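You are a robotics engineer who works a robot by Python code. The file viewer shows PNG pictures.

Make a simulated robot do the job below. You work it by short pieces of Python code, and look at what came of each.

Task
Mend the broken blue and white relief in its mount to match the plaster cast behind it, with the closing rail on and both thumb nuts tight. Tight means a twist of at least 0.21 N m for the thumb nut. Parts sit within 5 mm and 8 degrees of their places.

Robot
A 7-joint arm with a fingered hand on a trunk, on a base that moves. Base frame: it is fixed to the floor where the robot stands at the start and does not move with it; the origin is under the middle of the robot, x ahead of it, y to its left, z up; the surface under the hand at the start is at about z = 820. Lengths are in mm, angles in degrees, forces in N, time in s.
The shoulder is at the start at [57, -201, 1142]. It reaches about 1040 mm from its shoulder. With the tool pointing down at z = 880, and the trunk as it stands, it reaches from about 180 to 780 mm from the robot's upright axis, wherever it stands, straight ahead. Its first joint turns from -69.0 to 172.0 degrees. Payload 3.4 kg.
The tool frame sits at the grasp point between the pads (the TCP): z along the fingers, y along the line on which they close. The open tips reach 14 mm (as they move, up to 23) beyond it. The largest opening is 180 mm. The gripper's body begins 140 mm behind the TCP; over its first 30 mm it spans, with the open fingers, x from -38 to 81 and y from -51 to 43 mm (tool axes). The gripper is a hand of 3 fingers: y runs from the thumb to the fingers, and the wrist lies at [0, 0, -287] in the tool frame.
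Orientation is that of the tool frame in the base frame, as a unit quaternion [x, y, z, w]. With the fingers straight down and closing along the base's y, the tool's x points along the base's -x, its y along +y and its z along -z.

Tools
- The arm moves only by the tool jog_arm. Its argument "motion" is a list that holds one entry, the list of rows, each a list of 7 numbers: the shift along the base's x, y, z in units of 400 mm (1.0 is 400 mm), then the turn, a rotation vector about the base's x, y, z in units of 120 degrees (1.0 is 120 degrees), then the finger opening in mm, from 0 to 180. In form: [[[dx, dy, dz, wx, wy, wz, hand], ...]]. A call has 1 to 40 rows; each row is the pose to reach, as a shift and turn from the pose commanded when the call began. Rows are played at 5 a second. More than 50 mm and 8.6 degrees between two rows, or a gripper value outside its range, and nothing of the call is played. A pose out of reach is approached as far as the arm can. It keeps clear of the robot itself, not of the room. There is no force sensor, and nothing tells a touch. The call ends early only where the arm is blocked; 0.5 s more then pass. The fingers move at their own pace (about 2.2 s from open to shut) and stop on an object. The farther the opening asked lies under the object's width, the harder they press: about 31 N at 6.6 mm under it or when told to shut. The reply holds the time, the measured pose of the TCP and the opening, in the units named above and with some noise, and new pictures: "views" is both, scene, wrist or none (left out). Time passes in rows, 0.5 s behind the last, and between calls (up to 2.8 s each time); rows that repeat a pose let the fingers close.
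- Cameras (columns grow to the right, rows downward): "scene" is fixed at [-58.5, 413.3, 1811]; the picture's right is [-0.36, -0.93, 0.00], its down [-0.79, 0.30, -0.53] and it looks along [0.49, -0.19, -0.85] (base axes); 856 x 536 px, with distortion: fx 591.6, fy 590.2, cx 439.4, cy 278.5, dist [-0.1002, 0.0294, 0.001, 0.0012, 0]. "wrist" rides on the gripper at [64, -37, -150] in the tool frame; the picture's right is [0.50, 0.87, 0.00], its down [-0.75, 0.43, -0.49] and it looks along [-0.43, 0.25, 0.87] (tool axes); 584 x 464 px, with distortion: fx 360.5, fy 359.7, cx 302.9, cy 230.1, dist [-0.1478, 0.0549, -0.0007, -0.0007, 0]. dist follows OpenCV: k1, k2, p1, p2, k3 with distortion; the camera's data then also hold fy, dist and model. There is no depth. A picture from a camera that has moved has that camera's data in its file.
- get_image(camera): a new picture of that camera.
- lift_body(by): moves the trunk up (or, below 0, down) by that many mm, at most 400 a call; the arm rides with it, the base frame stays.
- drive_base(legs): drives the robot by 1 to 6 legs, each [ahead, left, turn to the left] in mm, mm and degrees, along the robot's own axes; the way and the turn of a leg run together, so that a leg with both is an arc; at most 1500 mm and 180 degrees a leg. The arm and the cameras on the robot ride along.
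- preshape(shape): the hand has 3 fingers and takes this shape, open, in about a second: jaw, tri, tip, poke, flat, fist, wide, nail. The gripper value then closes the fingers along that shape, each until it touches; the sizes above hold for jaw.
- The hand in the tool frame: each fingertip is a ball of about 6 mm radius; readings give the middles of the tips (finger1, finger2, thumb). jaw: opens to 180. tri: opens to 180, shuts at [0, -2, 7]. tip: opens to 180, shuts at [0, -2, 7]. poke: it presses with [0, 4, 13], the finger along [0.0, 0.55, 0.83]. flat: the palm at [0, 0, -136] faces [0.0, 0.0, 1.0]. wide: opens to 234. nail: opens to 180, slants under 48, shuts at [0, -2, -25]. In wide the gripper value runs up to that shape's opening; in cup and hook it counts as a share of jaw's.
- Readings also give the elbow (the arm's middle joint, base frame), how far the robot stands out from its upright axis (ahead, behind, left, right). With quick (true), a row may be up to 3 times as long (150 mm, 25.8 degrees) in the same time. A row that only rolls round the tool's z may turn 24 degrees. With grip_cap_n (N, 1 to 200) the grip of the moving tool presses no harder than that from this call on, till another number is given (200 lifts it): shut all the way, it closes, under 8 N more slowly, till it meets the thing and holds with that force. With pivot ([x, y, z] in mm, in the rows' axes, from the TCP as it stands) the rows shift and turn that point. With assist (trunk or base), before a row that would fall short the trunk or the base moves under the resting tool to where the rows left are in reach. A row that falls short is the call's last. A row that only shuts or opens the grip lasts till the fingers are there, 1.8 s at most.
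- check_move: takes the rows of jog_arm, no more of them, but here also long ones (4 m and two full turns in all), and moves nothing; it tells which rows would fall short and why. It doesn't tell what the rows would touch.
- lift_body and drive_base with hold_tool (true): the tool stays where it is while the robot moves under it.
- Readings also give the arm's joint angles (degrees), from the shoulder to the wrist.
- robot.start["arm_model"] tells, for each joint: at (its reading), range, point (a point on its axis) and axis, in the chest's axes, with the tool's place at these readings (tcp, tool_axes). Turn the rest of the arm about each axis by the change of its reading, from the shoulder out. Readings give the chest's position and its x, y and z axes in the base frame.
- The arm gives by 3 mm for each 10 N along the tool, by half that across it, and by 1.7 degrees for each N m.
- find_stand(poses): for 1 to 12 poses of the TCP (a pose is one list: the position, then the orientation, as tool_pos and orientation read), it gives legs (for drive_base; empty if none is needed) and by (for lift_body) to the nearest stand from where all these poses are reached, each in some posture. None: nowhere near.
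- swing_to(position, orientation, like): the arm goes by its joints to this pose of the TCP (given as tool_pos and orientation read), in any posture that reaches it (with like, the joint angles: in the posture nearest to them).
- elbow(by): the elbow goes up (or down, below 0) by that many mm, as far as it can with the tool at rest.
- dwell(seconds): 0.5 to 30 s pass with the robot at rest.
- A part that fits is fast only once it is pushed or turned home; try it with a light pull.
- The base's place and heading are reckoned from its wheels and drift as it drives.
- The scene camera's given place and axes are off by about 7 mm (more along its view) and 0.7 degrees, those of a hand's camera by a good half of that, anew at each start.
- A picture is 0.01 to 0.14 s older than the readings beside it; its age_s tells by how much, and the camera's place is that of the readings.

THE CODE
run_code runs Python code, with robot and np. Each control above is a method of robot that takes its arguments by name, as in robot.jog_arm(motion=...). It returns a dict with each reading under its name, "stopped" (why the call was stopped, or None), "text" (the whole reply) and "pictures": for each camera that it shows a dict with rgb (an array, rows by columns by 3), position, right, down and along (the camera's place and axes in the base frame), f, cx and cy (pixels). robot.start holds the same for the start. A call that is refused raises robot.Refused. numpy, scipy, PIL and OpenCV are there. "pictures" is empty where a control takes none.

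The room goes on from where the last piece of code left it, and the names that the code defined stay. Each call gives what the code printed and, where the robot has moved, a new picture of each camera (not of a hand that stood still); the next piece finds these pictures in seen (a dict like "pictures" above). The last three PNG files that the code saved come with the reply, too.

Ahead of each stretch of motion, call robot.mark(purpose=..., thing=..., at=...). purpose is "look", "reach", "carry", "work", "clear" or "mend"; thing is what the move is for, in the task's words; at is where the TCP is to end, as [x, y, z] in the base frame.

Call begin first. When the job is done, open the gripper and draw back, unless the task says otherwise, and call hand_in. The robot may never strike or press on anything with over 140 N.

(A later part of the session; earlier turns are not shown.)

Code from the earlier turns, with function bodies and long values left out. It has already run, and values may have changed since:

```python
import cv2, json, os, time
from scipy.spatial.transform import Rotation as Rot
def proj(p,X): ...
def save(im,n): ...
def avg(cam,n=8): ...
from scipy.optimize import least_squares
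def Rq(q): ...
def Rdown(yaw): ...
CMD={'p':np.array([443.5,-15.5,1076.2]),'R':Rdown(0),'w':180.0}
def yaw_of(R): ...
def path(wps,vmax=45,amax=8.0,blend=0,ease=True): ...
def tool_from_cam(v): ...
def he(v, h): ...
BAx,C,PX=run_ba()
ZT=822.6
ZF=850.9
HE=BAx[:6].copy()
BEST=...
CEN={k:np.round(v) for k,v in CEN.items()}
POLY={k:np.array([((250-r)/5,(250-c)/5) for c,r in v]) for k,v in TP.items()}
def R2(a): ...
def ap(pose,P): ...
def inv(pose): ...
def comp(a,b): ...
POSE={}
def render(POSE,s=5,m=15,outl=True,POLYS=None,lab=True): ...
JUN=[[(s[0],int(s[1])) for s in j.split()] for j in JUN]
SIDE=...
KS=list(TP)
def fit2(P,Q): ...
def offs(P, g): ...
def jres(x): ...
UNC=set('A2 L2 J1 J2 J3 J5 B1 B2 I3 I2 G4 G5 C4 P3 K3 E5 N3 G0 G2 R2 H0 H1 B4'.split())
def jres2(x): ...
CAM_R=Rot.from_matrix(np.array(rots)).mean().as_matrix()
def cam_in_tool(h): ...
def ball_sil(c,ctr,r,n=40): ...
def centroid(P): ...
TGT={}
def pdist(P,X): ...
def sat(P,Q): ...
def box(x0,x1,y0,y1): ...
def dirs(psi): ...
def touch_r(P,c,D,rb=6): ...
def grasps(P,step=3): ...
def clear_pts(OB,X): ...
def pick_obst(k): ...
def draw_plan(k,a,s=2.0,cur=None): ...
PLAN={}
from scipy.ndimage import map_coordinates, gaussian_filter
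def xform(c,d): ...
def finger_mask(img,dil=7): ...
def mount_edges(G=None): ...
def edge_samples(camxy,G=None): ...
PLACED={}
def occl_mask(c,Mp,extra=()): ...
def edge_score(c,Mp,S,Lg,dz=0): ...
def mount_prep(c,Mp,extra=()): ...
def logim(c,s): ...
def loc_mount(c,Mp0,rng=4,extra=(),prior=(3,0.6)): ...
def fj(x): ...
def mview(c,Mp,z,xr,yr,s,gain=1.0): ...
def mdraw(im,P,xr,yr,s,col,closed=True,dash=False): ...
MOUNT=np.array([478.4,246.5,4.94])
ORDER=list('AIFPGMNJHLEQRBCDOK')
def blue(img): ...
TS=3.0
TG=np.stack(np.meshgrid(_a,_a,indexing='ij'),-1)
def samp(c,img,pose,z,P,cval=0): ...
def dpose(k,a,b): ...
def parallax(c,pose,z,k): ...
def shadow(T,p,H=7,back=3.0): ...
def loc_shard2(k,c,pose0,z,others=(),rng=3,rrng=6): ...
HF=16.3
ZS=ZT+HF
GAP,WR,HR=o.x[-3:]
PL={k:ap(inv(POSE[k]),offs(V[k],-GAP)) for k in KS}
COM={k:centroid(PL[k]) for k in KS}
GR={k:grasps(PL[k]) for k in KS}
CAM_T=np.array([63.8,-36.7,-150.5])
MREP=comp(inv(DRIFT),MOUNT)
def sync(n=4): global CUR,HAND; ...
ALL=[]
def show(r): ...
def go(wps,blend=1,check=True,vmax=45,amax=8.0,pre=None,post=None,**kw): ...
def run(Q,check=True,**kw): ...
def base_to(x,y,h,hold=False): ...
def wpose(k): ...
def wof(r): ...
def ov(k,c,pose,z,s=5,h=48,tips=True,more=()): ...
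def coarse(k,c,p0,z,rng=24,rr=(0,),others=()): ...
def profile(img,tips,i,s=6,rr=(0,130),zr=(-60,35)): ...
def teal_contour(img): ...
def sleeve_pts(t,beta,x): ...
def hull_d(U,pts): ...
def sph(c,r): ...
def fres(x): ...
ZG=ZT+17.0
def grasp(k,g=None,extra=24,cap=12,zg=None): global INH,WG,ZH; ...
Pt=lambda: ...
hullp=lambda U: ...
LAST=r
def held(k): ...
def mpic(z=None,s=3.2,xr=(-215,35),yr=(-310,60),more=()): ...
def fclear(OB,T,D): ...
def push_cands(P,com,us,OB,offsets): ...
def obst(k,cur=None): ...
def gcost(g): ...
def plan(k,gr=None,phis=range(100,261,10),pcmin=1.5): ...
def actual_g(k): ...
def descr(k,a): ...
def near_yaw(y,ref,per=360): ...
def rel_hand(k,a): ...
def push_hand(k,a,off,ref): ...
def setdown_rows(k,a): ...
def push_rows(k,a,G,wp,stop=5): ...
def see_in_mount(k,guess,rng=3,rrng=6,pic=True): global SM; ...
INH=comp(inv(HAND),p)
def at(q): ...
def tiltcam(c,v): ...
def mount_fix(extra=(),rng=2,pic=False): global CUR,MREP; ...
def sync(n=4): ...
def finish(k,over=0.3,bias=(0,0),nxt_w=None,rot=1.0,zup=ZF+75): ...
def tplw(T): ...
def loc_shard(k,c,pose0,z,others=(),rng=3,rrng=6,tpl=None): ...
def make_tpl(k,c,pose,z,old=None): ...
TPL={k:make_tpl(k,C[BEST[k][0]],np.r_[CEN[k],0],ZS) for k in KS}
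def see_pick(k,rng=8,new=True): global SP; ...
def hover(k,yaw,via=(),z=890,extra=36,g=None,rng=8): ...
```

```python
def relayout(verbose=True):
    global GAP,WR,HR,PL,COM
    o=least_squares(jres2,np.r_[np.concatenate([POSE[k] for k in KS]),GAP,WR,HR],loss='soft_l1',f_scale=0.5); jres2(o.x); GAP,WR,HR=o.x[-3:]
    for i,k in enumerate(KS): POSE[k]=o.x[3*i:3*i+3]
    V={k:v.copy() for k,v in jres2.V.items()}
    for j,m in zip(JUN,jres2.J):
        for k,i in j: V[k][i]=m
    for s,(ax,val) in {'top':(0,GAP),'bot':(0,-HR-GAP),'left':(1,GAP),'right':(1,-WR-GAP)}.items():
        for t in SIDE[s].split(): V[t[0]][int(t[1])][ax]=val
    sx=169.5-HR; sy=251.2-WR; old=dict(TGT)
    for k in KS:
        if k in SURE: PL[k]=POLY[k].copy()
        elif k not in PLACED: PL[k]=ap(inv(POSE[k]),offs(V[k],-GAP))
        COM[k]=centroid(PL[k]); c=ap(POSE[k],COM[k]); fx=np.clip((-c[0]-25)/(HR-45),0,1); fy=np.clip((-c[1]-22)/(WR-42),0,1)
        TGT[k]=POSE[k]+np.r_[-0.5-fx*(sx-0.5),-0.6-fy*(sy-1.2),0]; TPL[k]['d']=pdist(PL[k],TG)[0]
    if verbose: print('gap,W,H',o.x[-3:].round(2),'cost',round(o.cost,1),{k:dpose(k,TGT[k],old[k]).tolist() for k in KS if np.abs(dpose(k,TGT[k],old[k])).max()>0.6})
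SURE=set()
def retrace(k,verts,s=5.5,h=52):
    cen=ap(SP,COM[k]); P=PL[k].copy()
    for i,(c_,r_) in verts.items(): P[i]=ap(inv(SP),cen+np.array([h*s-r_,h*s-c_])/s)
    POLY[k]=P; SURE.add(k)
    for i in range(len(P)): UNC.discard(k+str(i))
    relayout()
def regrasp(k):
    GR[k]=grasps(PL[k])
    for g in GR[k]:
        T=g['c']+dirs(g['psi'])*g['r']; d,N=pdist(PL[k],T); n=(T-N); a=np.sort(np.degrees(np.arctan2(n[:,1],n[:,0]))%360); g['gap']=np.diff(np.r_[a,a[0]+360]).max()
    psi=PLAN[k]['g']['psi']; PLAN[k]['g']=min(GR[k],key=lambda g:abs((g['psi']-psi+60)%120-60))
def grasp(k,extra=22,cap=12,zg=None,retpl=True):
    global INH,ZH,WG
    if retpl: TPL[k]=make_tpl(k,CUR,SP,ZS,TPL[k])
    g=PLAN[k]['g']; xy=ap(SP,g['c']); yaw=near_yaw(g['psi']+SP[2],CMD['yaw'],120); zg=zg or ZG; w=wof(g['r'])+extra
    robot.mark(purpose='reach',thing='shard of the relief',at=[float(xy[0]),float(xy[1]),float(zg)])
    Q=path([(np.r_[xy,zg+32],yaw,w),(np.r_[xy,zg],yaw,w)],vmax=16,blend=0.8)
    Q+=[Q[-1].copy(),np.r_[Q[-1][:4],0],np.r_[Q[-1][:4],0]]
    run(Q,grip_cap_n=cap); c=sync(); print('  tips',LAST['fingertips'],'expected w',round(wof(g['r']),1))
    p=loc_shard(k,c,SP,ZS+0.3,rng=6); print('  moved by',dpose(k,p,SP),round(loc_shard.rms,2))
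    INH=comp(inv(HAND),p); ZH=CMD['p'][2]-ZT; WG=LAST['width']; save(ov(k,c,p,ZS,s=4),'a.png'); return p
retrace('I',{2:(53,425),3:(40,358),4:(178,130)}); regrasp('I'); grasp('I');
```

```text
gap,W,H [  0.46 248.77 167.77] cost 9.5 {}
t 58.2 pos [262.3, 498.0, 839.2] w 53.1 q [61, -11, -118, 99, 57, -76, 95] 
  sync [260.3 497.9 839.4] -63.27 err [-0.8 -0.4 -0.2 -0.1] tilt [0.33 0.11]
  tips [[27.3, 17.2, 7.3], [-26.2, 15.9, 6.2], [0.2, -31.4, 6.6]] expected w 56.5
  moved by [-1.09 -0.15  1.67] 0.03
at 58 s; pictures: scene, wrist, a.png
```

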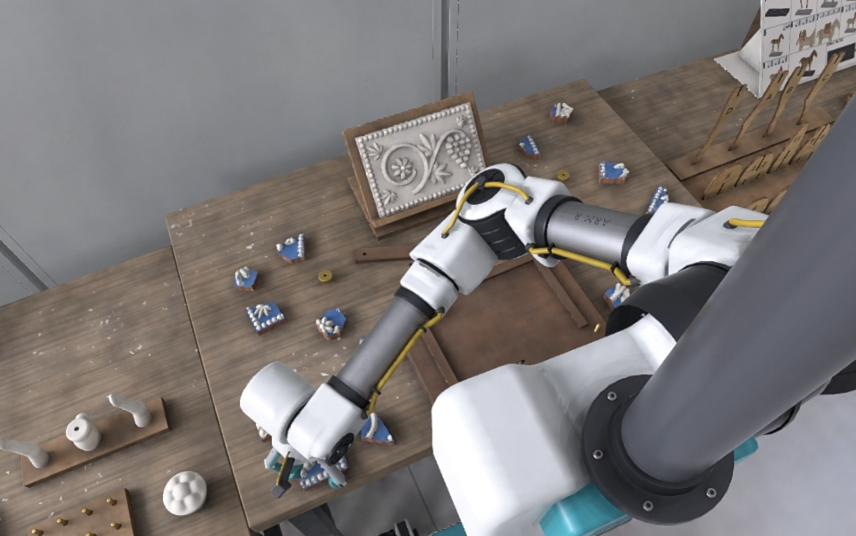

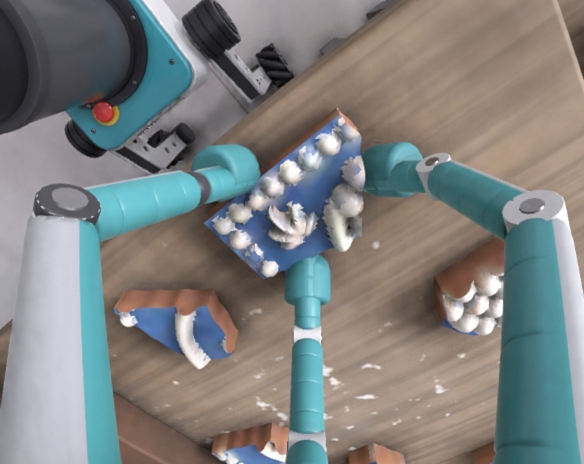

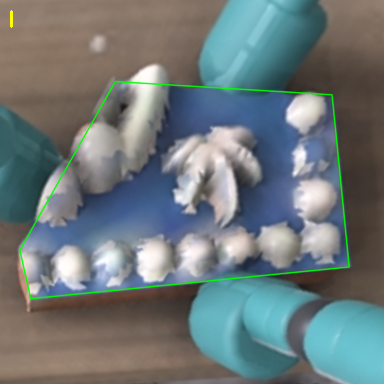

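```python
def replan_held(k,**kw):
    r=plan(k,gr=[actual_g(k)],**kw)
    if not r: raise RuntimeError('no plan')
    PLAN[k]=r[0]; descr(k,r[0]); return r[0]
def carry(k,turn=None,zc=915,via=(),lift=True,replan=True):
    a=replan_held(k) if replan else PLAN[k]; H=rel_hand(k,a)
    if turn is not None: H[2]=near_yaw(H[2],CMD['yaw']+turn)
    z=ZF+ZH+33; robot.mark(purpose='carry',thing='shard of the relief',at=at(np.r_[H[:2],z-33])); p0=CMD['p'].copy(); y0=CMD['yaw']
    d=H[:2]-p0[:2]; L=np.linalg.norm(d); wps=[]
    if lift: wps+=[(p0+[0,0,22],y0,0),(np.r_[p0[:2]+d*min(0.08,25/L),zc-10],y0+(H[2]-y0)*0.04,0)]
    wps+=[(v,y,0) for v,y in via]
    wps+=[(np.r_[H[:2]-d*min(0.15,40/L),zc],H[2]-(H[2]-y0)*0.1,0),(np.r_[H[:2],z],H[2],0)]
    go(wps,blend=0.8); return over(k)
def over(k,rng=2):
    global INH
    c=sync(); mount_fix(held(k),rng=rng); z=CMD['p'][2]-ZH+HF
    oth=[]; p=loc_shard(k,CUR,comp(HAND,INH),z+0.3,rng=1.5); print('  in hand',dpose(k,p,comp(HAND,INH)),round(loc_shard.rms,2),LAST['width']); INH=comp(inv(HAND),p)
    im=mpic(s=2.2); im2=ov(k,CUR,p,z,s=5.5,h=50); save(np.hstack([im,im2]),'a.png')
def setpush(k,stop=5):
    a=PLAN[k]; Q,G,wp=setdown_rows(k,a); i=[j for j,q in enumerate(Q) if q[4]>0][0]
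    robot.mark(purpose='carry',thing='shard of the relief',at=at(Q[i])); run(Q[:i+2])
    Q2=Q[i+2:]+push_rows(k,a,G,wp,stop); robot.mark(purpose='work',thing='shard of the relief',at=at(Q2[-1])); run(Q2)
    sync(); e=a['way'][-1]/np.linalg.norm(a['way'][-1]); gs=TGT[k]+np.r_[e*stop,0]
    mount_fix([(k,comp(MREP,gs),ZF)]); save(see_in_mount(k,gs),'a.png')
carry('I')
```

```text
I cost 53 psi -65 al 0 gap 0 vm 9 pc 0 | phi 110 d 30 mu 10 arm 20 r 28 dy 57
t 62.1 pos [442.5, 42.3, 899.7] w 53.4 q [83, 53, -124, 123, 61, -61, -35] 
  sync [441.3  42.7 898.8] 25.48 err [ 2.4 -1.1 -1.9 -0.3] tilt [0.12 0.02]
  mount [476.64 244.58   4.84] shift at hand [1.56 0.72 0.06] tilt,dz [-0.15 -0.01  0.56] n 281
  in hand [ 1.41 -1.12 -0.13] 0.04 53.4
at 62 s; pictures: scene, wrist, a.png
```

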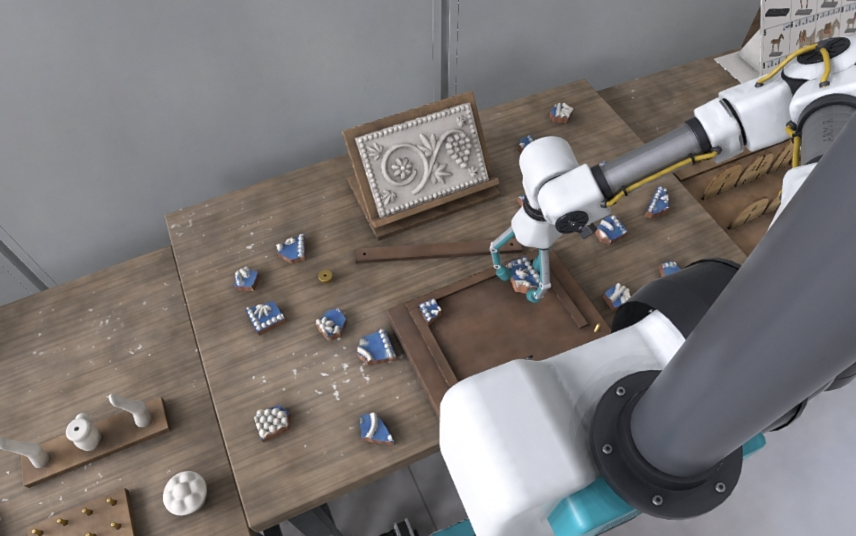

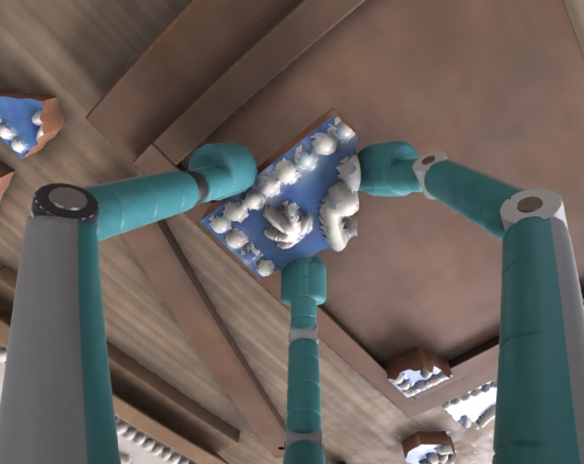

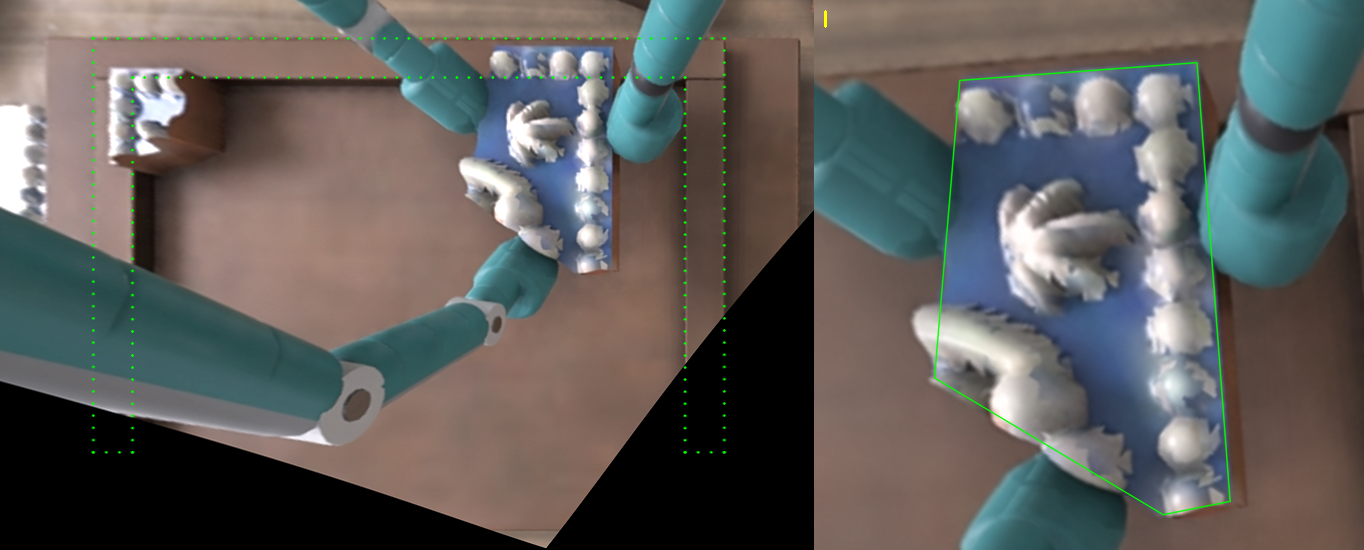

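```python
setpush('I')
```

```text
t 64.4 pos [440.5, 46.6, 868.7] w 62.4 q [79, 51, -124, 120, 58, -58, -35] 
t 68.6 pos [438.8, 56.9, 869.3] w 40.0 q [79, 51, -123, 120, 59, -59, -91] 
  sync [439.6  54.7 869.6] 82.83 err [0.8 0.6 1.5 0.2] tilt [0.07 0.35]
  mount [477.94 243.87   4.51] shift at hand [ 0.22 -0.5  -0.33] tilt,dz [-0.12 -0.11 -0.2 ] n 451
   I vs guess [ 1.84  1.86 -1.14] vs target [ 0.13  6.56 -1.14] 0.06
at 69 s; pictures: scene, wrist, a.png
```

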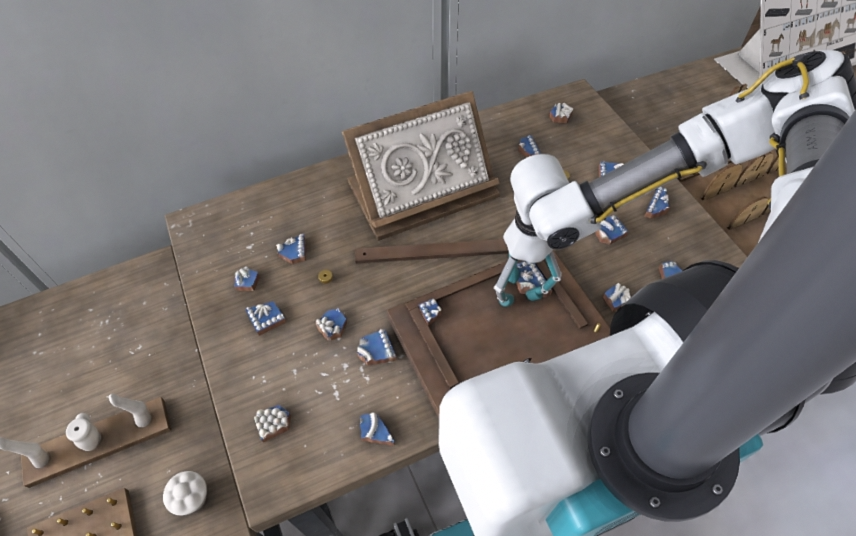

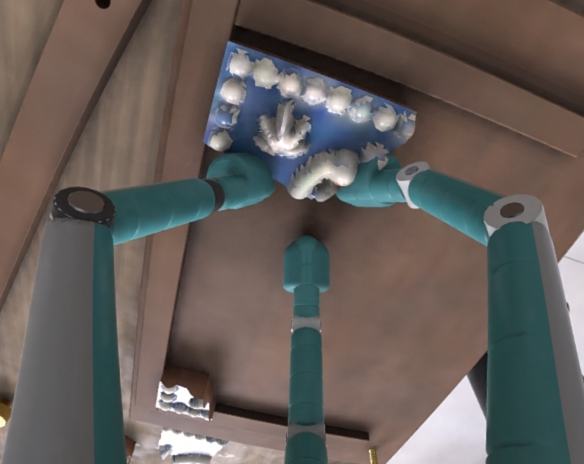

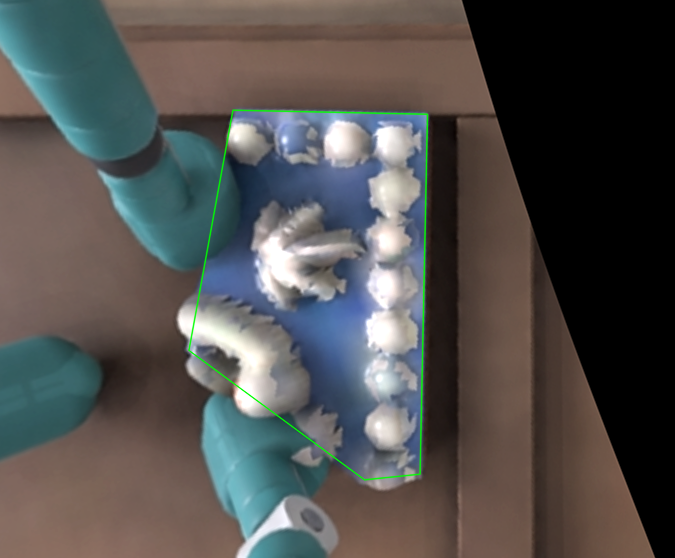

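```python
finish('I',over=0.3,nxt_w=60)
```

```text
t 71.1 pos [436.2, 55.8, 924.6] w 58.1 q [84, 54, -121, 127, 64, -65, -93] 
  sync [435.4  54.6 925.4] 83.69 err [-1.1  0.7 -0.5 -0.3] tilt [-0.15  0.01]
  mount [476.49 244.69   4.61] shift at hand [-1.13  0.75  0.1 ] tilt,dz [ 0.02 -0.12  0.2 ] n 477
   I vs guess [ 0.51 -0.21  0.03] vs target [ 0.51 -0.21  0.03] 0.09
at 71 s; pictures: scene, wrist, a.png
```

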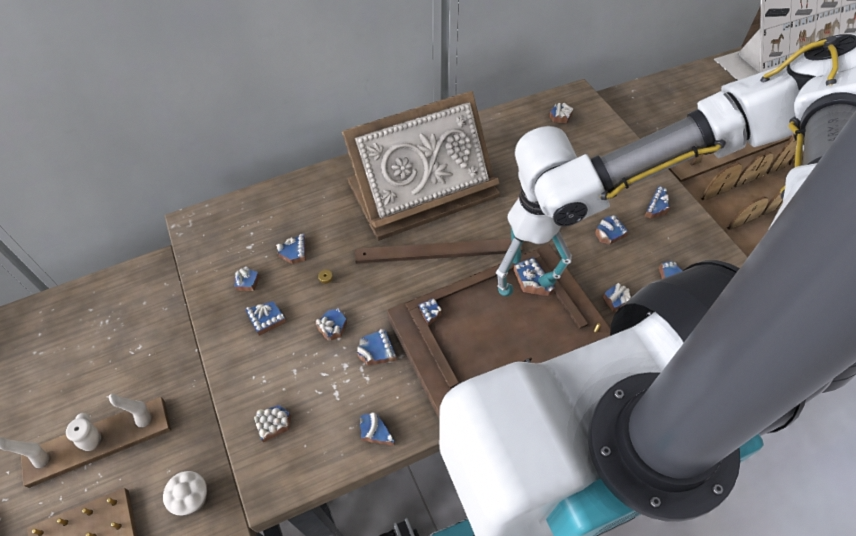

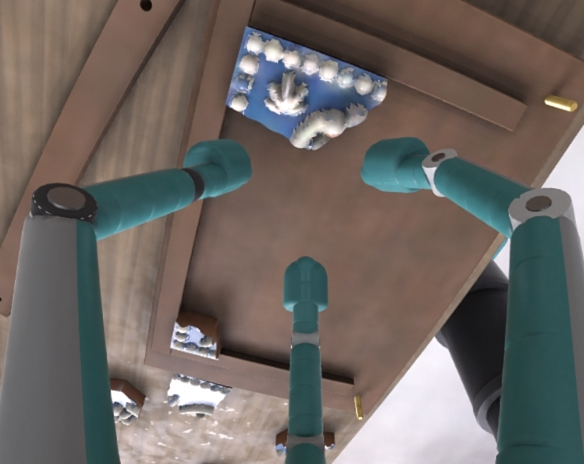

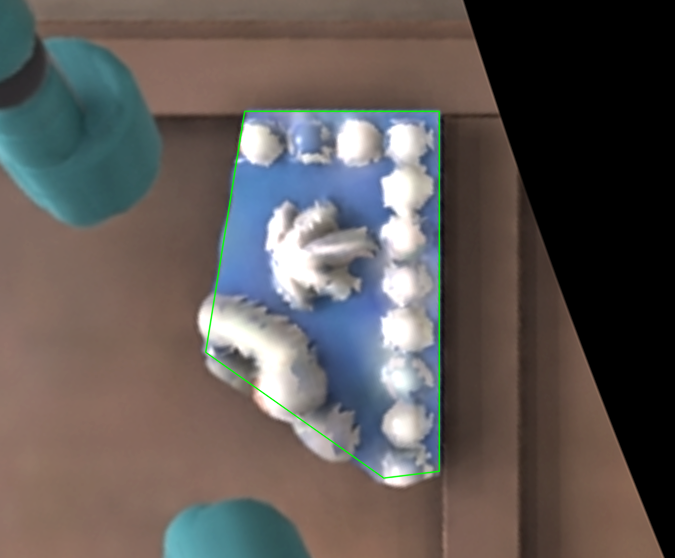

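```python
def refresh(k):
    GR[k]=grasps(PL[k])
    for g in GR[k]:
        T=g['c']+dirs(g['psi'])*g['r']; d,N=pdist(PL[k],T); n=(T-N); a=np.sort(np.degrees(np.arctan2(n[:,1],n[:,0]))%360); g['gap']=np.diff(np.r_[a,a[0]+360]).max()
def glist(k,amax=45):
    refresh(k); POB=pick_obst(k)
    for g in GR[k]:
        g['pc']=min(clear_pts(POB,CEN[k]+g['c']+dirs(g['psi'])*(g['r']+x)).min()-11.7 for x in (7,18))
    print(k,[(int(g['psi']),round(g['al']),round(g['gap']),round(g['vm']),round(g['pc'])) for g in GR[k] if g['al']<amax])
glist('F',60); print((PL['F']+CEN['F']).round(1))
for k in 'PGMNL': glist(k,36)
```

```text
F [(0, 22, 148, 0, -16), (3, 19, 133, 0, -17), (6, 17, 142, 0, -17), (9, 21, 149, 1, -17), (12, 18, 149, 2, -17), (15, 15, 149, 4, -17), (18, 17, 149, 5, -17), (21, 20, 149, 7, -17), (24, 23, 149, 8, -17), (27, 26, 149, 10, -16), (30, 29, 149, 8, -16), (33, 32, 149, 6, -16), (36, 35, 149, 4, -16), (39, 38, 149, 2, -15), (42, 41, 149, 0, -15), (45, 24, 128, 0, -14), (48, 26, 139, 0, -12), (51, 29, 161, 0, -10), (54, 37, 189, 0, -7), (57, 35, 190, 0, -2), (60, 38, 190, 0, 0), (63, 41, 190, 2, 1), (66, 27, 173, 0, 0), (69, 23, 149, 0, -3), (72, 20, 129, 0, -6), (75, 28, 139, 0, -7), (78, 43, 157, 0, -9), (81, 40, 157, 3, -9), (84, 37, 157, 5, -10), (87, 34, 157, 6, -11), (90, 31, 157, 5, -12), (93, 28, 157, 3, -12), (96, 25, 157, 2, -13), (99, 22, 157, 1, -14), (102, 19, 151, 0, -14), (105, 16, 139, 0, -15), (108, 16, 143, 0, -15), (111, 19, 155, 0, -15), (114, 26, 168, 0, -16), (117, 25, 163, 0, -16)]
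[[466.8 316.1]
 [406.2 314.9]
 [413.8 366.8]
 [438.5 377.7]
 [465.5 362.1]]
P [(0, 27, 155, 18, 44), (3, 29, 155, 21, 45), (6, 32, 155, 20, 45), (9, 35, 155, 18, 46), (111, 36, 155, 12, 43), (114, 33, 155, 14, 43), (117, 30, 155, 16, 44)]
G [(6, 33, 165, 0, 92), (9, 30, 152, 0, 94), (12, 27, 146, 1, 97), (15, 24, 146, 3, 100), (18, 21, 146, 5, 103), (21, 18, 146, 7, 106), (24, 15, 146, 6, 109), (27, 14, 146, 4, 112), (30, 17, 146, 2, 115), (33, 20, 146, 0, 117), (36, 8, 131, 0, 116), (39, 6, 127, 0, 116), (42, 20, 144, 0, 116), (45, 18, 141, 0, 116), (48, 15, 135, 0, 114), (51, 16, 148, 0, 111), (54, 26, 160, 0, 109), (57, 30, 168, 1, 107), (60, 27, 168, 2, 105), (63, 24, 168, 4, 103), (66, 27, 168, 4, 101), (69, 30, 168, 3, 99), (72, 33, 168, 1, 97), (75, 34, 167, 0, 95), (78, 24, 153, 0, 93), (81, 18, 140, 0, 92), (84, 21, 136, 0, 91), (87, 24, 149, 0, 90), (90, 27, 156, 1, 89), (93, 30, 156, 2, 89), (96, 33, 156, 3, 88), (99, 36, 156, 1, 88), (102, 31, 147, 0, 88), (105, 18, 130, 0, 88), (108, 21, 138, 0, 88), (111, 13, 142, 0, 88), (114, 34, 156, 0, 88)]
M [(54, 35, 137, 11, 9), (57, 32, 137, 13, 7), (60, 29, 137, 14, 4), (63, 26, 137, 15, 2), (66, 23, 137, 14, 0), (69, 20, 137, 13, -1), (72, 17, 137, 11, -3), (75, 14, 137, 10, -4), (78, 17, 137, 8, -4), (81, 20, 137, 7, -5), (84, 23, 137, 6, -6), (87, 26, 137, 4, -6), (90, 29, 137, 3, -7), (93, 32, 137, 1, -7), (96, 32, 133, 0, -8), (99, 21, 132, 0, -8), (102, 24, 132, 0, -8), (105, 27, 138, 0, -9), (108, 30, 147, 1, -8), (111, 33, 147, 3, -8)]
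N [(0, 33, 152, 0, 60), (3, 30, 152, 2, 58), (6, 27, 152, 4, 56), (9, 24, 152, 4, 54), (12, 21, 152, 2, 53), (15, 18, 152, 1, 51), (18, 15, 147, 0, 50), (21, 12, 134, 0, 48), (24, 14, 142, 0, 47), (27, 17, 155, 0, 45), (30, 28, 169, 0, 44), (33, 31, 174, 1, 42), (36, 28, 174, 3, 40), (39, 29, 174, 4, 39), (42, 32, 174, 5, 37), (45, 35, 174, 4, 36), (57, 28, 154, 0, 33), (60, 27, 142, 0, 33), (63, 30, 140, 0, 33), (66, 32, 151, 0, 34), (69, 15, 134, 0, 35), (72, 8, 128, 0, 37), (75, 16, 147, 0, 40), (78, 35, 170, 0, 43), (96, 34, 186, 3, 61), (99, 35, 186, 7, 63), (108, 24, 166, 0, 66), (111, 19, 146, 0, 67), (114, 16, 129, 0, 65), (117, 21, 136, 0, 62)]
L [(39, 34, 182, 8, 37), (42, 31, 182, 5, 37), (45, 34, 182, 3, 38), (57, 25, 159, 0, 43), (60, 22, 139, 0, 45), (63, 19, 129, 0, 47), (66, 19, 129, 0, 50), (69, 16, 129, 2, 52), (72, 13, 129, 4, 55), (75, 10, 129, 5, 56), (78, 7, 129, 4, 54), (81, 8, 129, 3, 52), (84, 11, 129, 2, 50), (87, 14, 129, 0, 49), (90, 17, 138, 0, 47), (93, 20, 151, 0, 45), (96, 23, 166, 0, 44), (99, 32, 178, 1, 43), (102, 29, 178, 2, 43), (105, 32, 178, 4, 42), (108, 35, 178, 6, 41)]
at 71 s; pictures: none, as the robot has not moved
```

```python
gp=dict(psi=60.0,c=np.array([438.1,361.6])-CEN['F'],r=39.3)
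CENF0=CEN['F'].copy(); CEN['F']=CENF0+[-32,33]; refresh('F'); r=plan('F'); descr('F',r[0]); PF=r[0]; CEN['F']=CENF0
PLAN['F']=dict(g=gp)
hover('F',60,extra=24);
```

```text
F cost 64 psi 18 al 17 gap 149 vm 5 pc 19 | phi 150 d 38 mu 10 arm 21 r 31 dy 5
t 73.2 pos [435.7, 361.9, 890.3] w 90.0 q [72, 11, -111, 104, 66, -72, -49] 
  sync [435.  361.6 890.8] 59.84 err [-1.8  1.6  0.8  0.2] tilt [-0.22 -0.  ]
  shard off by [-0.06  1.05  0.09] 0.04
at 73 s; pictures: scene, wrist, a.png
```

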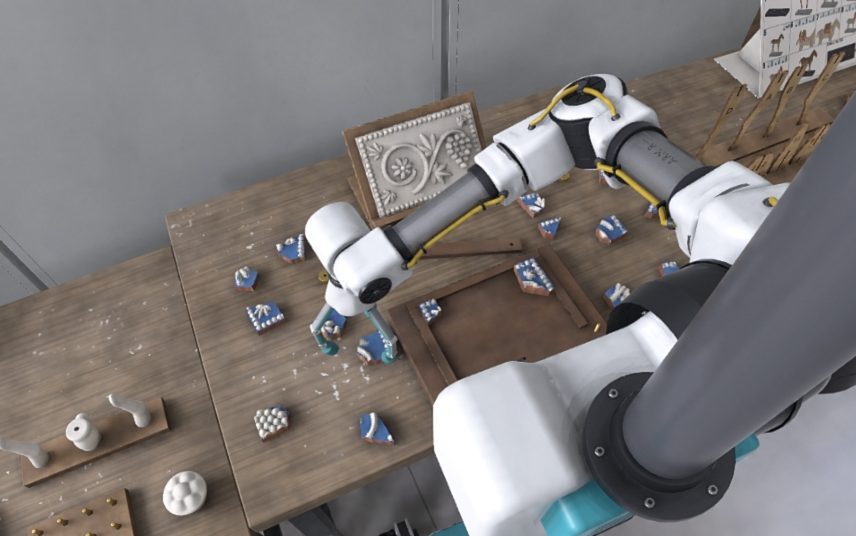

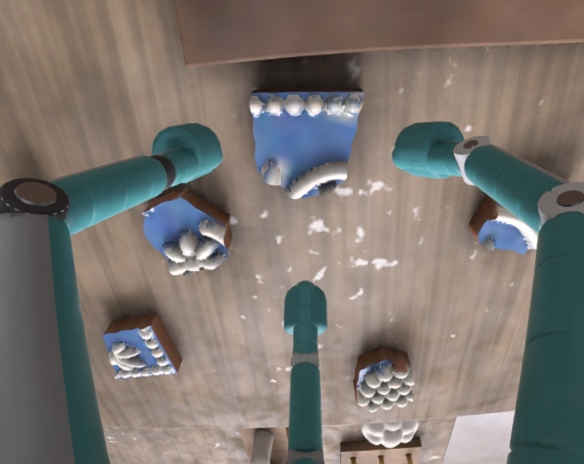

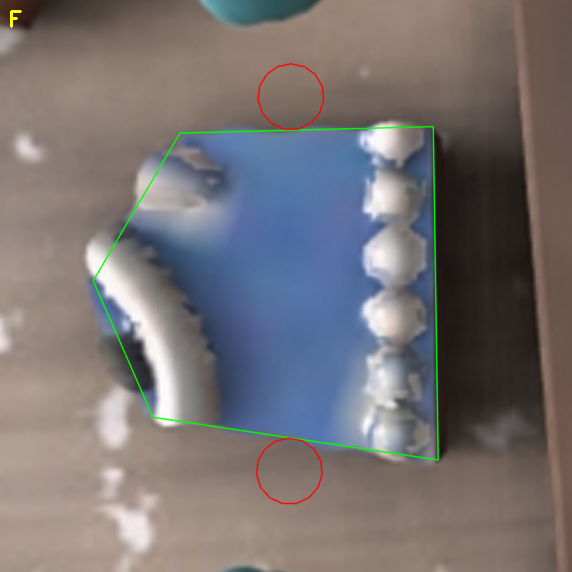

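```python
TPL['F']=make_tpl('F',CUR,SP,ZS,TPL['F'])
xy=ap(SP,gp['c']); yaw=60+SP[2]; w=wof(gp['r'])+20; wp_=wof(gp['r'])-5; dv=np.array([-32,33.])
robot.mark(purpose='work',thing='shard of the relief',at=at(np.r_[xy+dv,ZG]))
Q=path([(np.r_[xy,ZG+32],yaw,w),(np.r_[xy,ZG],yaw,w)],vmax=16,blend=0.8)
Q+=[Q[-1].copy(),np.r_[xy,ZG,yaw,wp_],np.r_[xy,ZG,yaw,wp_]]
Q+=[np.r_[xy+dv*f,ZG,yaw,wp_] for f in (0.1,0.32,0.6,0.85,1,1)]
Q+=[np.r_[xy+dv,ZG,yaw,92]]
run(Q,grip_cap_n=8); c=sync(); p0=SP+np.r_[dv,0]; SP=loc_shard('F',c,coarse('F',c,p0,ZS,14,(-8,0,8)),ZS+0.3); print(dpose('F',SP,p0),loc_shard.rms)
save(ov('F',c,SP,ZS,s=4,h=60),'a.png')
```

```text
t 78.3 pos [406.1, 393.7, 839.8] w 91.5 q [67, 6, -114, 98, 62, -70, -46] 
  sync [404.9 392.1 837.5] 59.86 err [ 0.2 -2.  -2.1  0.1] tilt [-0.1   0.03]
[ 0.29 -1.66  0.82] 0.06988576087084158
at 78 s; pictures: scene, wrist, a.png
```

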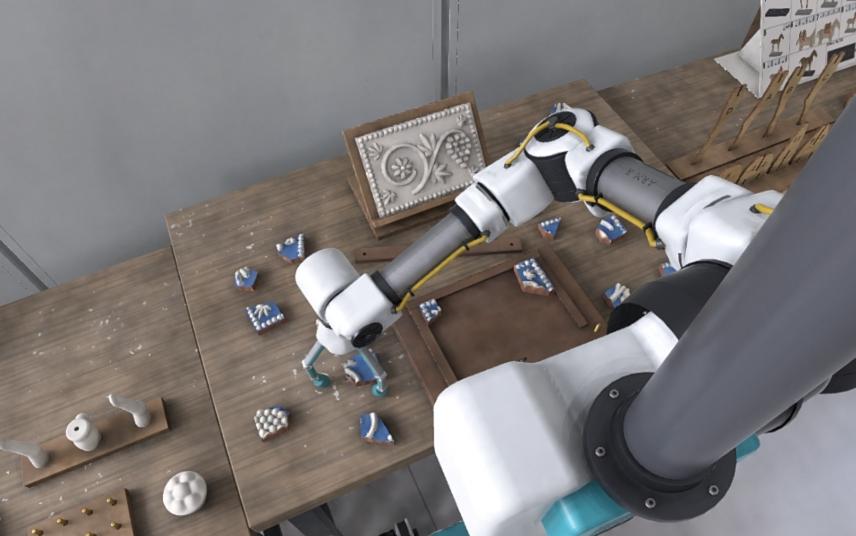

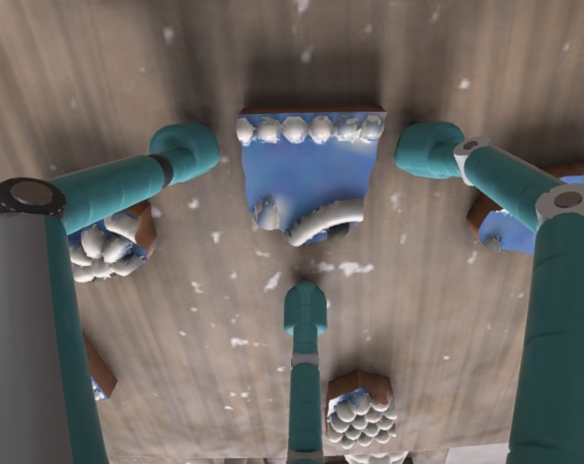

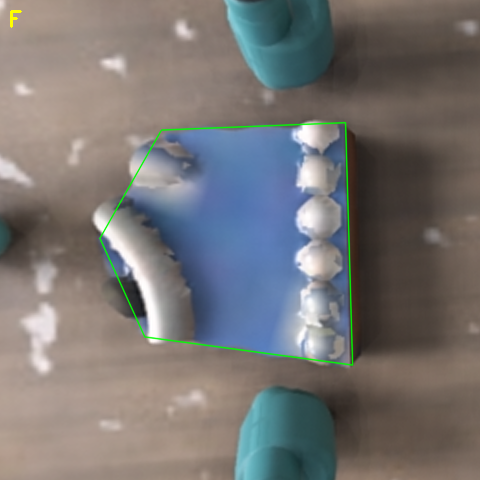

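```python
def sync(n=4,gain=(0.6,0.6,0.3)):
    global CUR,HAND
    v,_=avg('wrist',n); p,R=tool_from_cam(v); R1=Rq(LAST['orientation']); Rm=Rot.from_matrix(np.array([R,R1])).mean([0.7,0.3]).as_matrix()
    pm=(p+np.array(LAST['tool_pos']))/2; e=pm-CMD['p']; g=np.where(np.abs(e)>3,1,np.array(gain)); pf=CMD['p']+g*e
    y=near_yaw(yaw_of(Rm),CMD['yaw']); ey=y-CMD['yaw']; y=CMD['yaw']+ey*(1 if abs(ey)>0.6 else 0.6)
    Rf=Rot.from_euler('z',y-yaw_of(Rm),degrees=True).as_matrix()@Rm
    v['position']=pf+Rf@CAM_T; v['right'],v['down'],v['along']=CAM_R@Rf.T
    CMD.update(p=pf,yaw=y,R=Rdown(y)); rv=Rot.from_matrix(Rf@CMD['R'].T).as_rotvec(); CMD['R']=Rot.from_rotvec(0.35*rv).as_matrix()@CMD['R']
    CUR=he(v,HE); CUR['tool']=(pf,Rf); CUR['tips']=LAST['fingertips']; HAND=np.r_[pf[:2],y]; ALL.append(CUR)
    print('  sync',pf.round(1),round(y,2),'err',e.round(1),round(ey,1),'tilt',np.degrees(Rf[:2,2]).round(2)); return CUR
CMD['p']=np.array([404.7,394.1,839.6]); old=HAND.copy(); c=sync(); SP=loc_shard('F',c,comp(HAND,comp(inv(old),SP)),ZS+0.3)
refresh('F'); g=[x for x in GR['F'] if x['psi']==21][0]; PLAN['F']=dict(PF,g=g)
xy=ap(SP,g['c']); yaw=21+SP[2]
Q=path([(np.r_[xy,ZG],yaw,92)],vmax=10,blend=0.5)
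P=ap(SP,PL['F']); D_=comp(MREP,inv(MOUNT)); POB=[ap(D_,o) for o in pick_obst('F')]
print([(round(pdist(P,q[:2]+dirs(q[3])*52)[0].min()-6,1),round(clear_pts(POB,q[:2]+dirs(q[3])*64).min()-11.7)) for q in Q])
```

```text
sync [405.2 393.4 839.3] 59.89 err [ 0.8 -1.2 -0.9] 0.0 tilt [-0.12  0.04]
[(np.float64(8.9), 27), (np.float64(4.7), 23), (np.float64(1.1), 20), (np.float64(5.6), 17), (np.float64(12.4), 13), (np.float64(15.4), 10)]
at 78 s; pictures: none, as the robot has not moved
```

```python
def close_here(k,pre,cap=12):
    global INH,ZH,WG
    Q=pre+[pre[-1].copy(),np.r_[pre[-1][:4],0],np.r_[pre[-1][:4],0]]
    run(Q,grip_cap_n=cap); c=sync(); print('  tips',LAST['fingertips'],'expected w',round(wof(PLAN[k]['g']['r']),1))
    p=loc_shard(k,c,SP,ZS+0.3,rng=6); d=dpose(k,p,SP); print('  moved by',d,round(loc_shard.rms,2))
    INH=comp(inv(HAND),p); ZH=CMD['p'][2]-ZT; WG=LAST['width']; save(ov(k,c,p,ZS,s=4),'a.png')
    return loc_shard.rms<0.15 and abs(WG-wof(PLAN[k]['g']['r'])+3)<5 and np.abs(d).max()<7
def grasp(k,extra=22,cap=12,retpl=True):
    if retpl: TPL[k]=make_tpl(k,CUR,SP,ZS,TPL[k])
    g=PLAN[k]['g']; xy=ap(SP,g['c']); yaw=near_yaw(g['psi']+SP[2],CMD['yaw'],120); w=wof(g['r'])+extra
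    robot.mark(purpose='reach',thing='shard of the relief',at=at(np.r_[xy,ZG]))
    return close_here(k,path([(np.r_[xy,ZG+32],yaw,w),(np.r_[xy,ZG],yaw,w)],vmax=16,blend=0.8),cap)
Q=[np.r_[CMD['p'][:2]+(xy-CMD['p'][:2])*f,ZG,CMD['yaw']+(yaw-CMD['yaw'])*h,w] for f,h,w in ((0.1,0.03,100),(0.35,0.15,100),(0.65,0.35,100),(0.9,0.56,100),(1,0.77,96),(1,0.93,90),(1,1,86))]
print([(round(pdist(P,q[:2]+dirs(q[3])*(q[4]/2+6))[0].min()-6,1),round(clear_pts(POB,q[:2]+dirs(q[3])*(q[4]/2+18)).min()-11.7)) for q in Q])
robot.mark(purpose='reach',thing='shard of the relief',at=at(Q[-1]))
if close_here('F',Q): carry('F')
```

```text
[(np.float64(13.5), 27), (np.float64(11.3), 26), (np.float64(8.2), 22), (np.float64(11.2), 17), (np.float64(13.9), 12), (np.float64(13.6), 12), (np.float64(12.6), 13)]
t 82.3 pos [408.1, 376.1, 839.2] w 55.4 q [62, 10, -108, 100, 57, -75, -11] 
  sync [408.  375.5 839.6] 21.49 err [ 1.1 -0.2  0.2] -0.1 tilt [0.07 0.02]
  tips [[30.2, 16.7, 7.3], [-29.1, 17.4, 6.8], [0.3, -32.1, 6.9]] expected w 59.2
  moved by [ 0.58 -0.1   0.74] 0.04
F cost 52 psi 20 al 0 gap 0 vm 9 pc 0 | phi 140 d 40 mu 8 arm 19 r 31 dy 3
t 85.8 pos [431.6, 92.8, 901.7] w 55.6 q [83, 47, -125, 124, 61, -61, -116] 
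  sync [430.8  93.9 901.2] 113.78 err [ 1.6 -1.7  1. ] 0.1 tilt [-0.1   0.19]
  mount [476.26 245.58   4.7 ] shift at hand [0.01 0.82 0.09] tilt,dz [ 0.17 -0.18  0.73] n 455
  in hand [-0.16  0.6  -0.44] 0.05 55.6
at 86 s; pictures: scene, wrist, a.png
```

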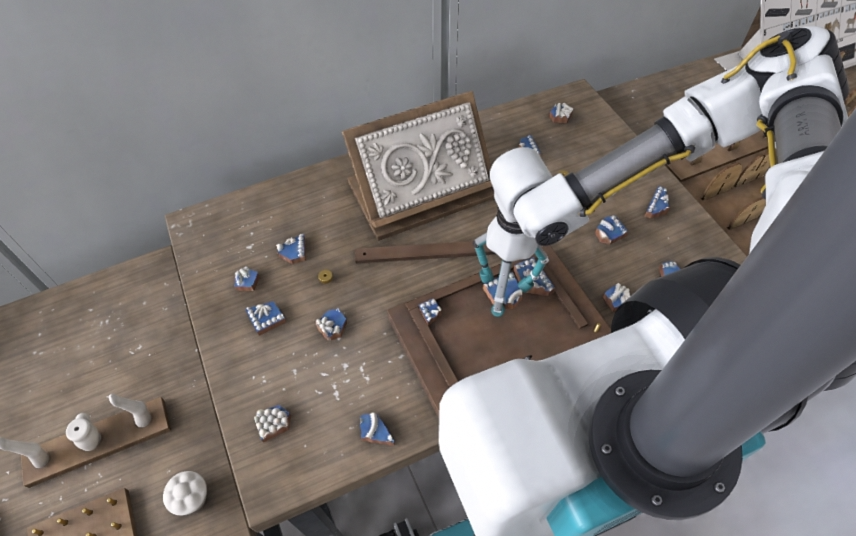

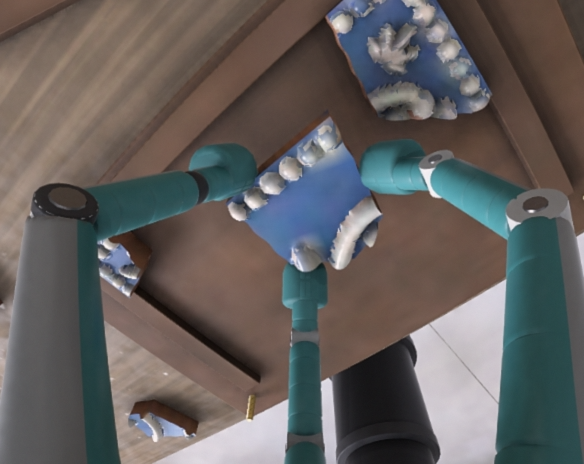

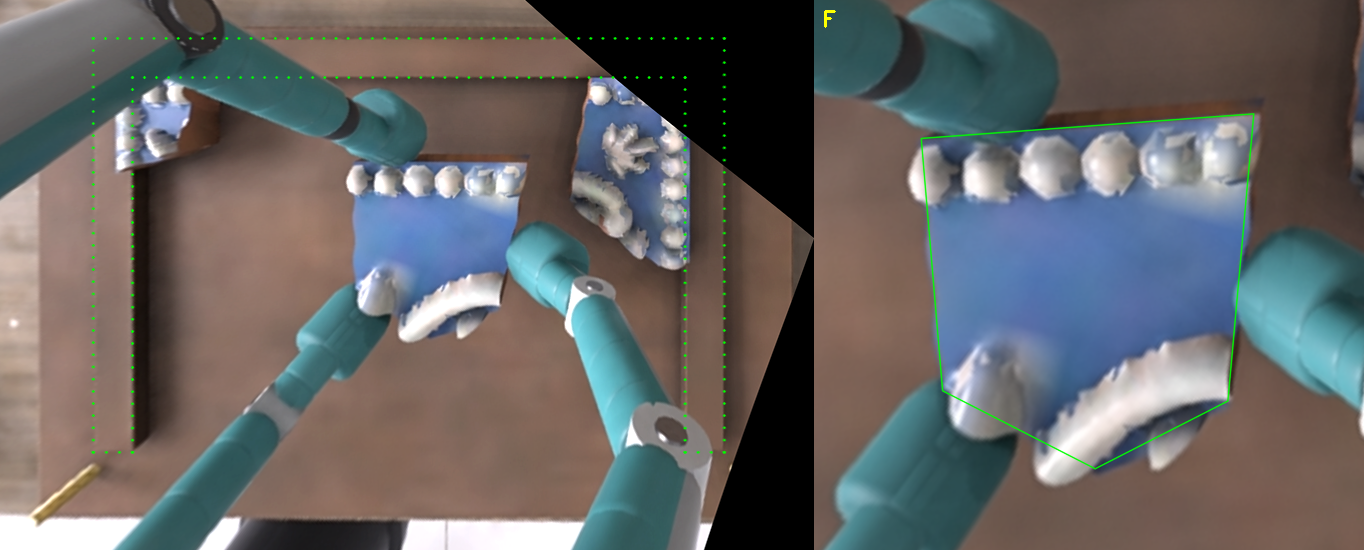

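```python
setpush('F')
```

```text
t 88.1 pos [432.0, 97.4, 867.8] w 65.7 q [77, 46, -123, 121, 57, -61, -116] 
t 91.7 pos [425.0, 93.1, 866.7] w 50.2 q [77, 46, -123, 122, 56, -61, -119] 
  sync [424.3  93.4 867.9] 116.99 err [ 0.6  1.4 -0.7] -0.1 tilt [0.25 0.15]
  mount [475.57 245.34   4.94] shift at hand [-0.06 -0.46  0.24] tilt,dz [ 0.11 -0.21 -0.85] n 416
   F vs guess [1.67 1.49 0.43] vs target [-2.16  4.71  0.43] 0.08
at 92 s; pictures: scene, wrist, a.png
```

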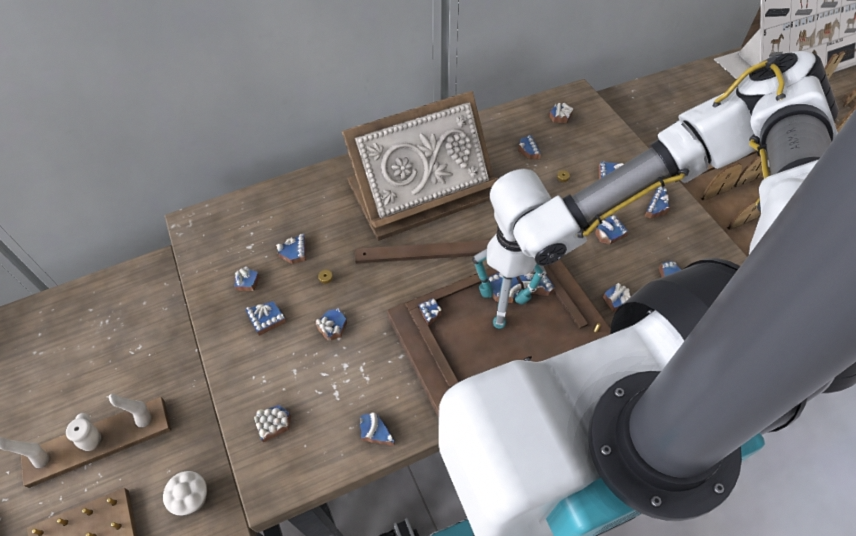

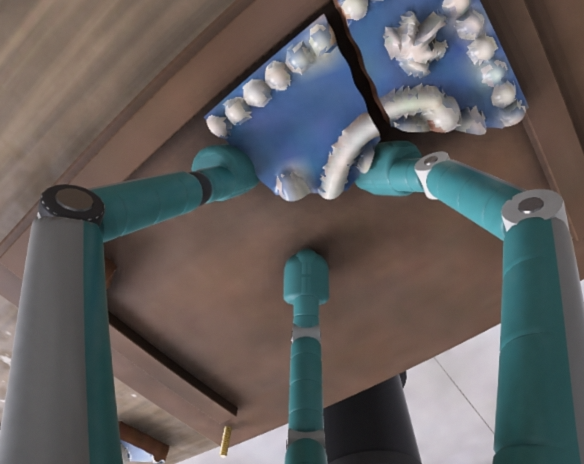

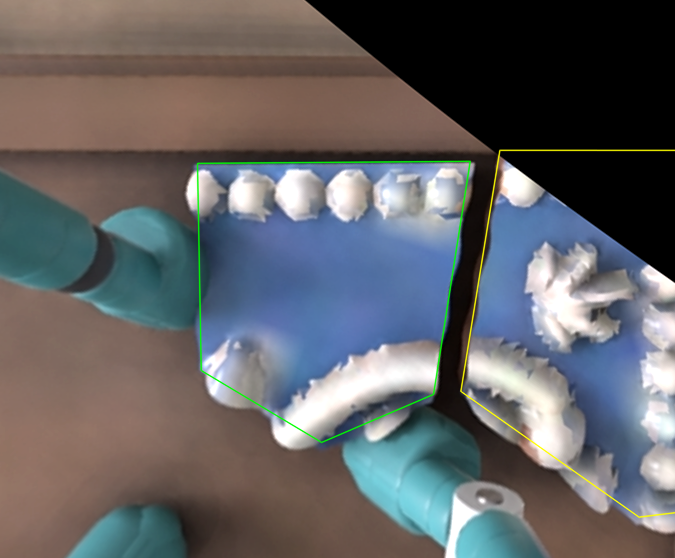

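```python
def okplaced(k,t=1.6,r=2.5):
    d=dpose(k,PLACED[k],TGT[k]); return np.abs(d[:2]).max()<t and abs(d[2])<r
def prep(k,**kw):
    refresh(k); r=plan(k,**kw); PLAN[k]=r[0]; descr(k,r[0]); return r
prep('P'); finish('F',over=0.0,nxt_w=70); os.replace('a.png','b.png')
if okplaced('F'): hover('P',0)
```

```text
P cost 82 psi 0 al 27 gap 155 vm 18 pc 44 | phi 120 d 36 mu 15 arm 16 r 26 dy -26
t 94.2 pos [420.5, 93.3, 924.9] w 69.2 q [84, 49, -122, 129, 61, -65, -118] 
  sync [420.9  93.6 925.7] 116.52 err [-0.6  0.6 -0.8] -0.1 tilt [0.28 0.13]
  mount [476.63 244.53   4.72] shift at hand [ 0.49 -0.6  -0.22] tilt,dz [ 0.02 -0.18 -0.39] n 438
   F vs guess [0.17 1.36 0.93] vs target [0.17 1.36 0.93] 0.08
t 98.7 pos [541.1, -342.9, 891.1] w 76.2 q [78, 65, -112, 72, 96, -57, -83] 
  sync [ 541.2 -343.8  890.2] -0.19 err [-1.7  0.3  0.8] 0.0 tilt [-0.33  0.29]
  shard off by [-0.68 -0.97 -0.28] 0.06
at 99 s; pictures: scene, wrist, b.png, a.png
```

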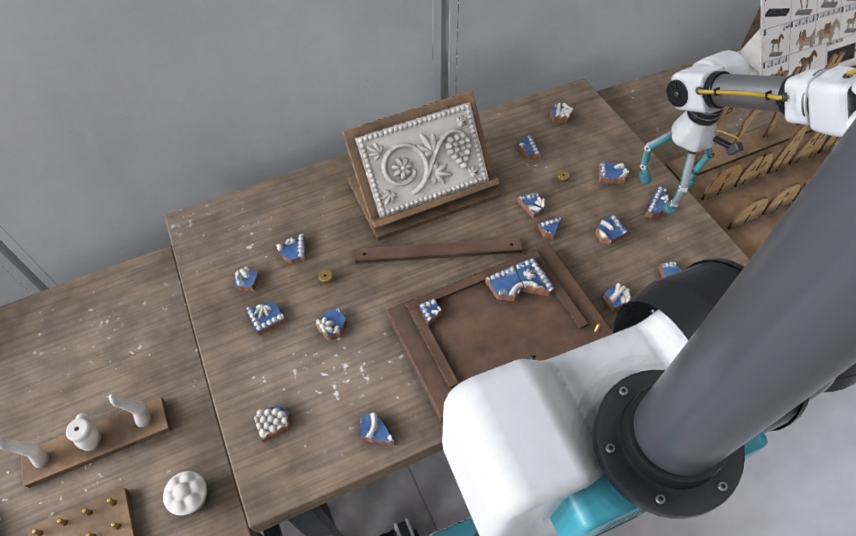

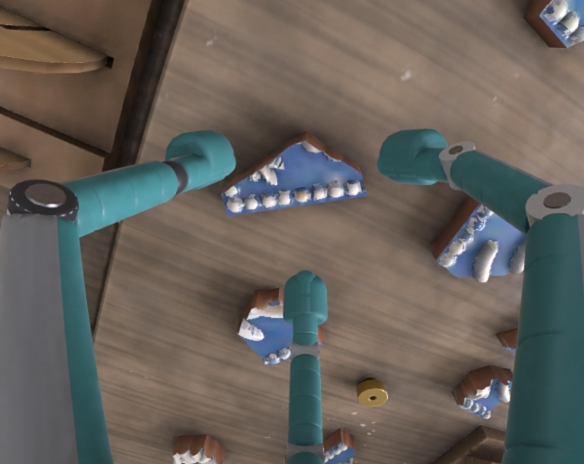

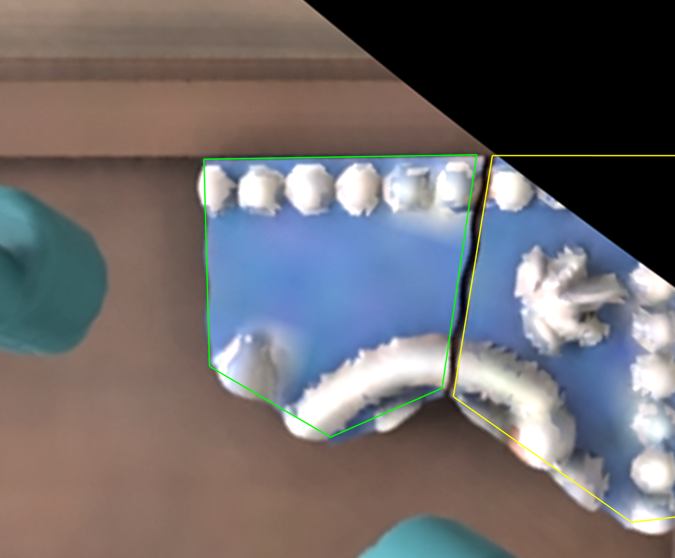

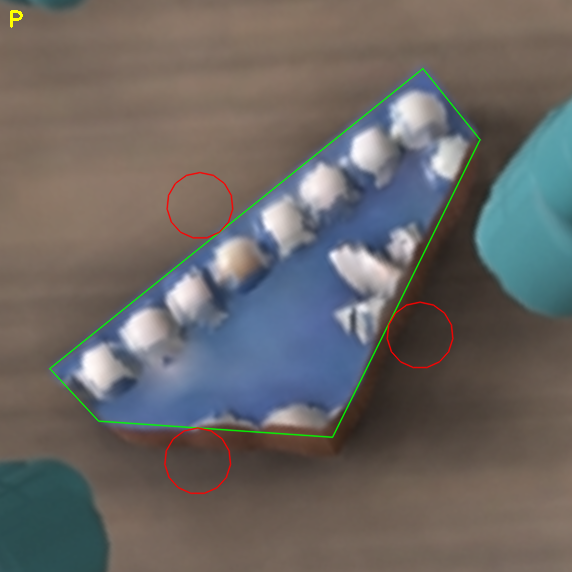

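```python
if grasp('P'): carry('P',turn=-124)
```

```text
t 101.8 pos [541.8, -346.0, 838.0] w 39.0 q [73, 60, -113, 64, 100, -52, -86] 
  sync [ 541.6 -345.4  839.2] -0.53 err [ 0.1 -0.8 -1.2] -0.1 tilt [0.08 0.32]
  tips [[19.7, 10.7, 7.4], [-22.7, 14.0, 6.9], [-0.4, -23.5, 5.9]] expected w 41.6
  moved by [ 2.02 -1.08  0.05] 0.04
P cost 59 psi 0 al 0 gap 0 vm 9 pc 0 | phi 120 d 34 mu 15 arm 16 r 26 dy -26
t 106.6 pos [361.1, 34.5, 901.1] w 37.2 q [68, 63, -114, 134, 51, -69, 117] 
  sync [360.7  34.3 900.6] -124.56 err [ 0.3 -0.6  0.1] 0.2 tilt [-0.32  0.12]
  mount [474.54 245.55   5.06] shift at hand [-0.84  0.33  0.34] tilt,dz [-0.01  0.04 -0.15] n 155
  in hand [-0.56 -0.32 -1.18] 0.07 37.2
at 107 s; pictures: scene, wrist, a.png
```

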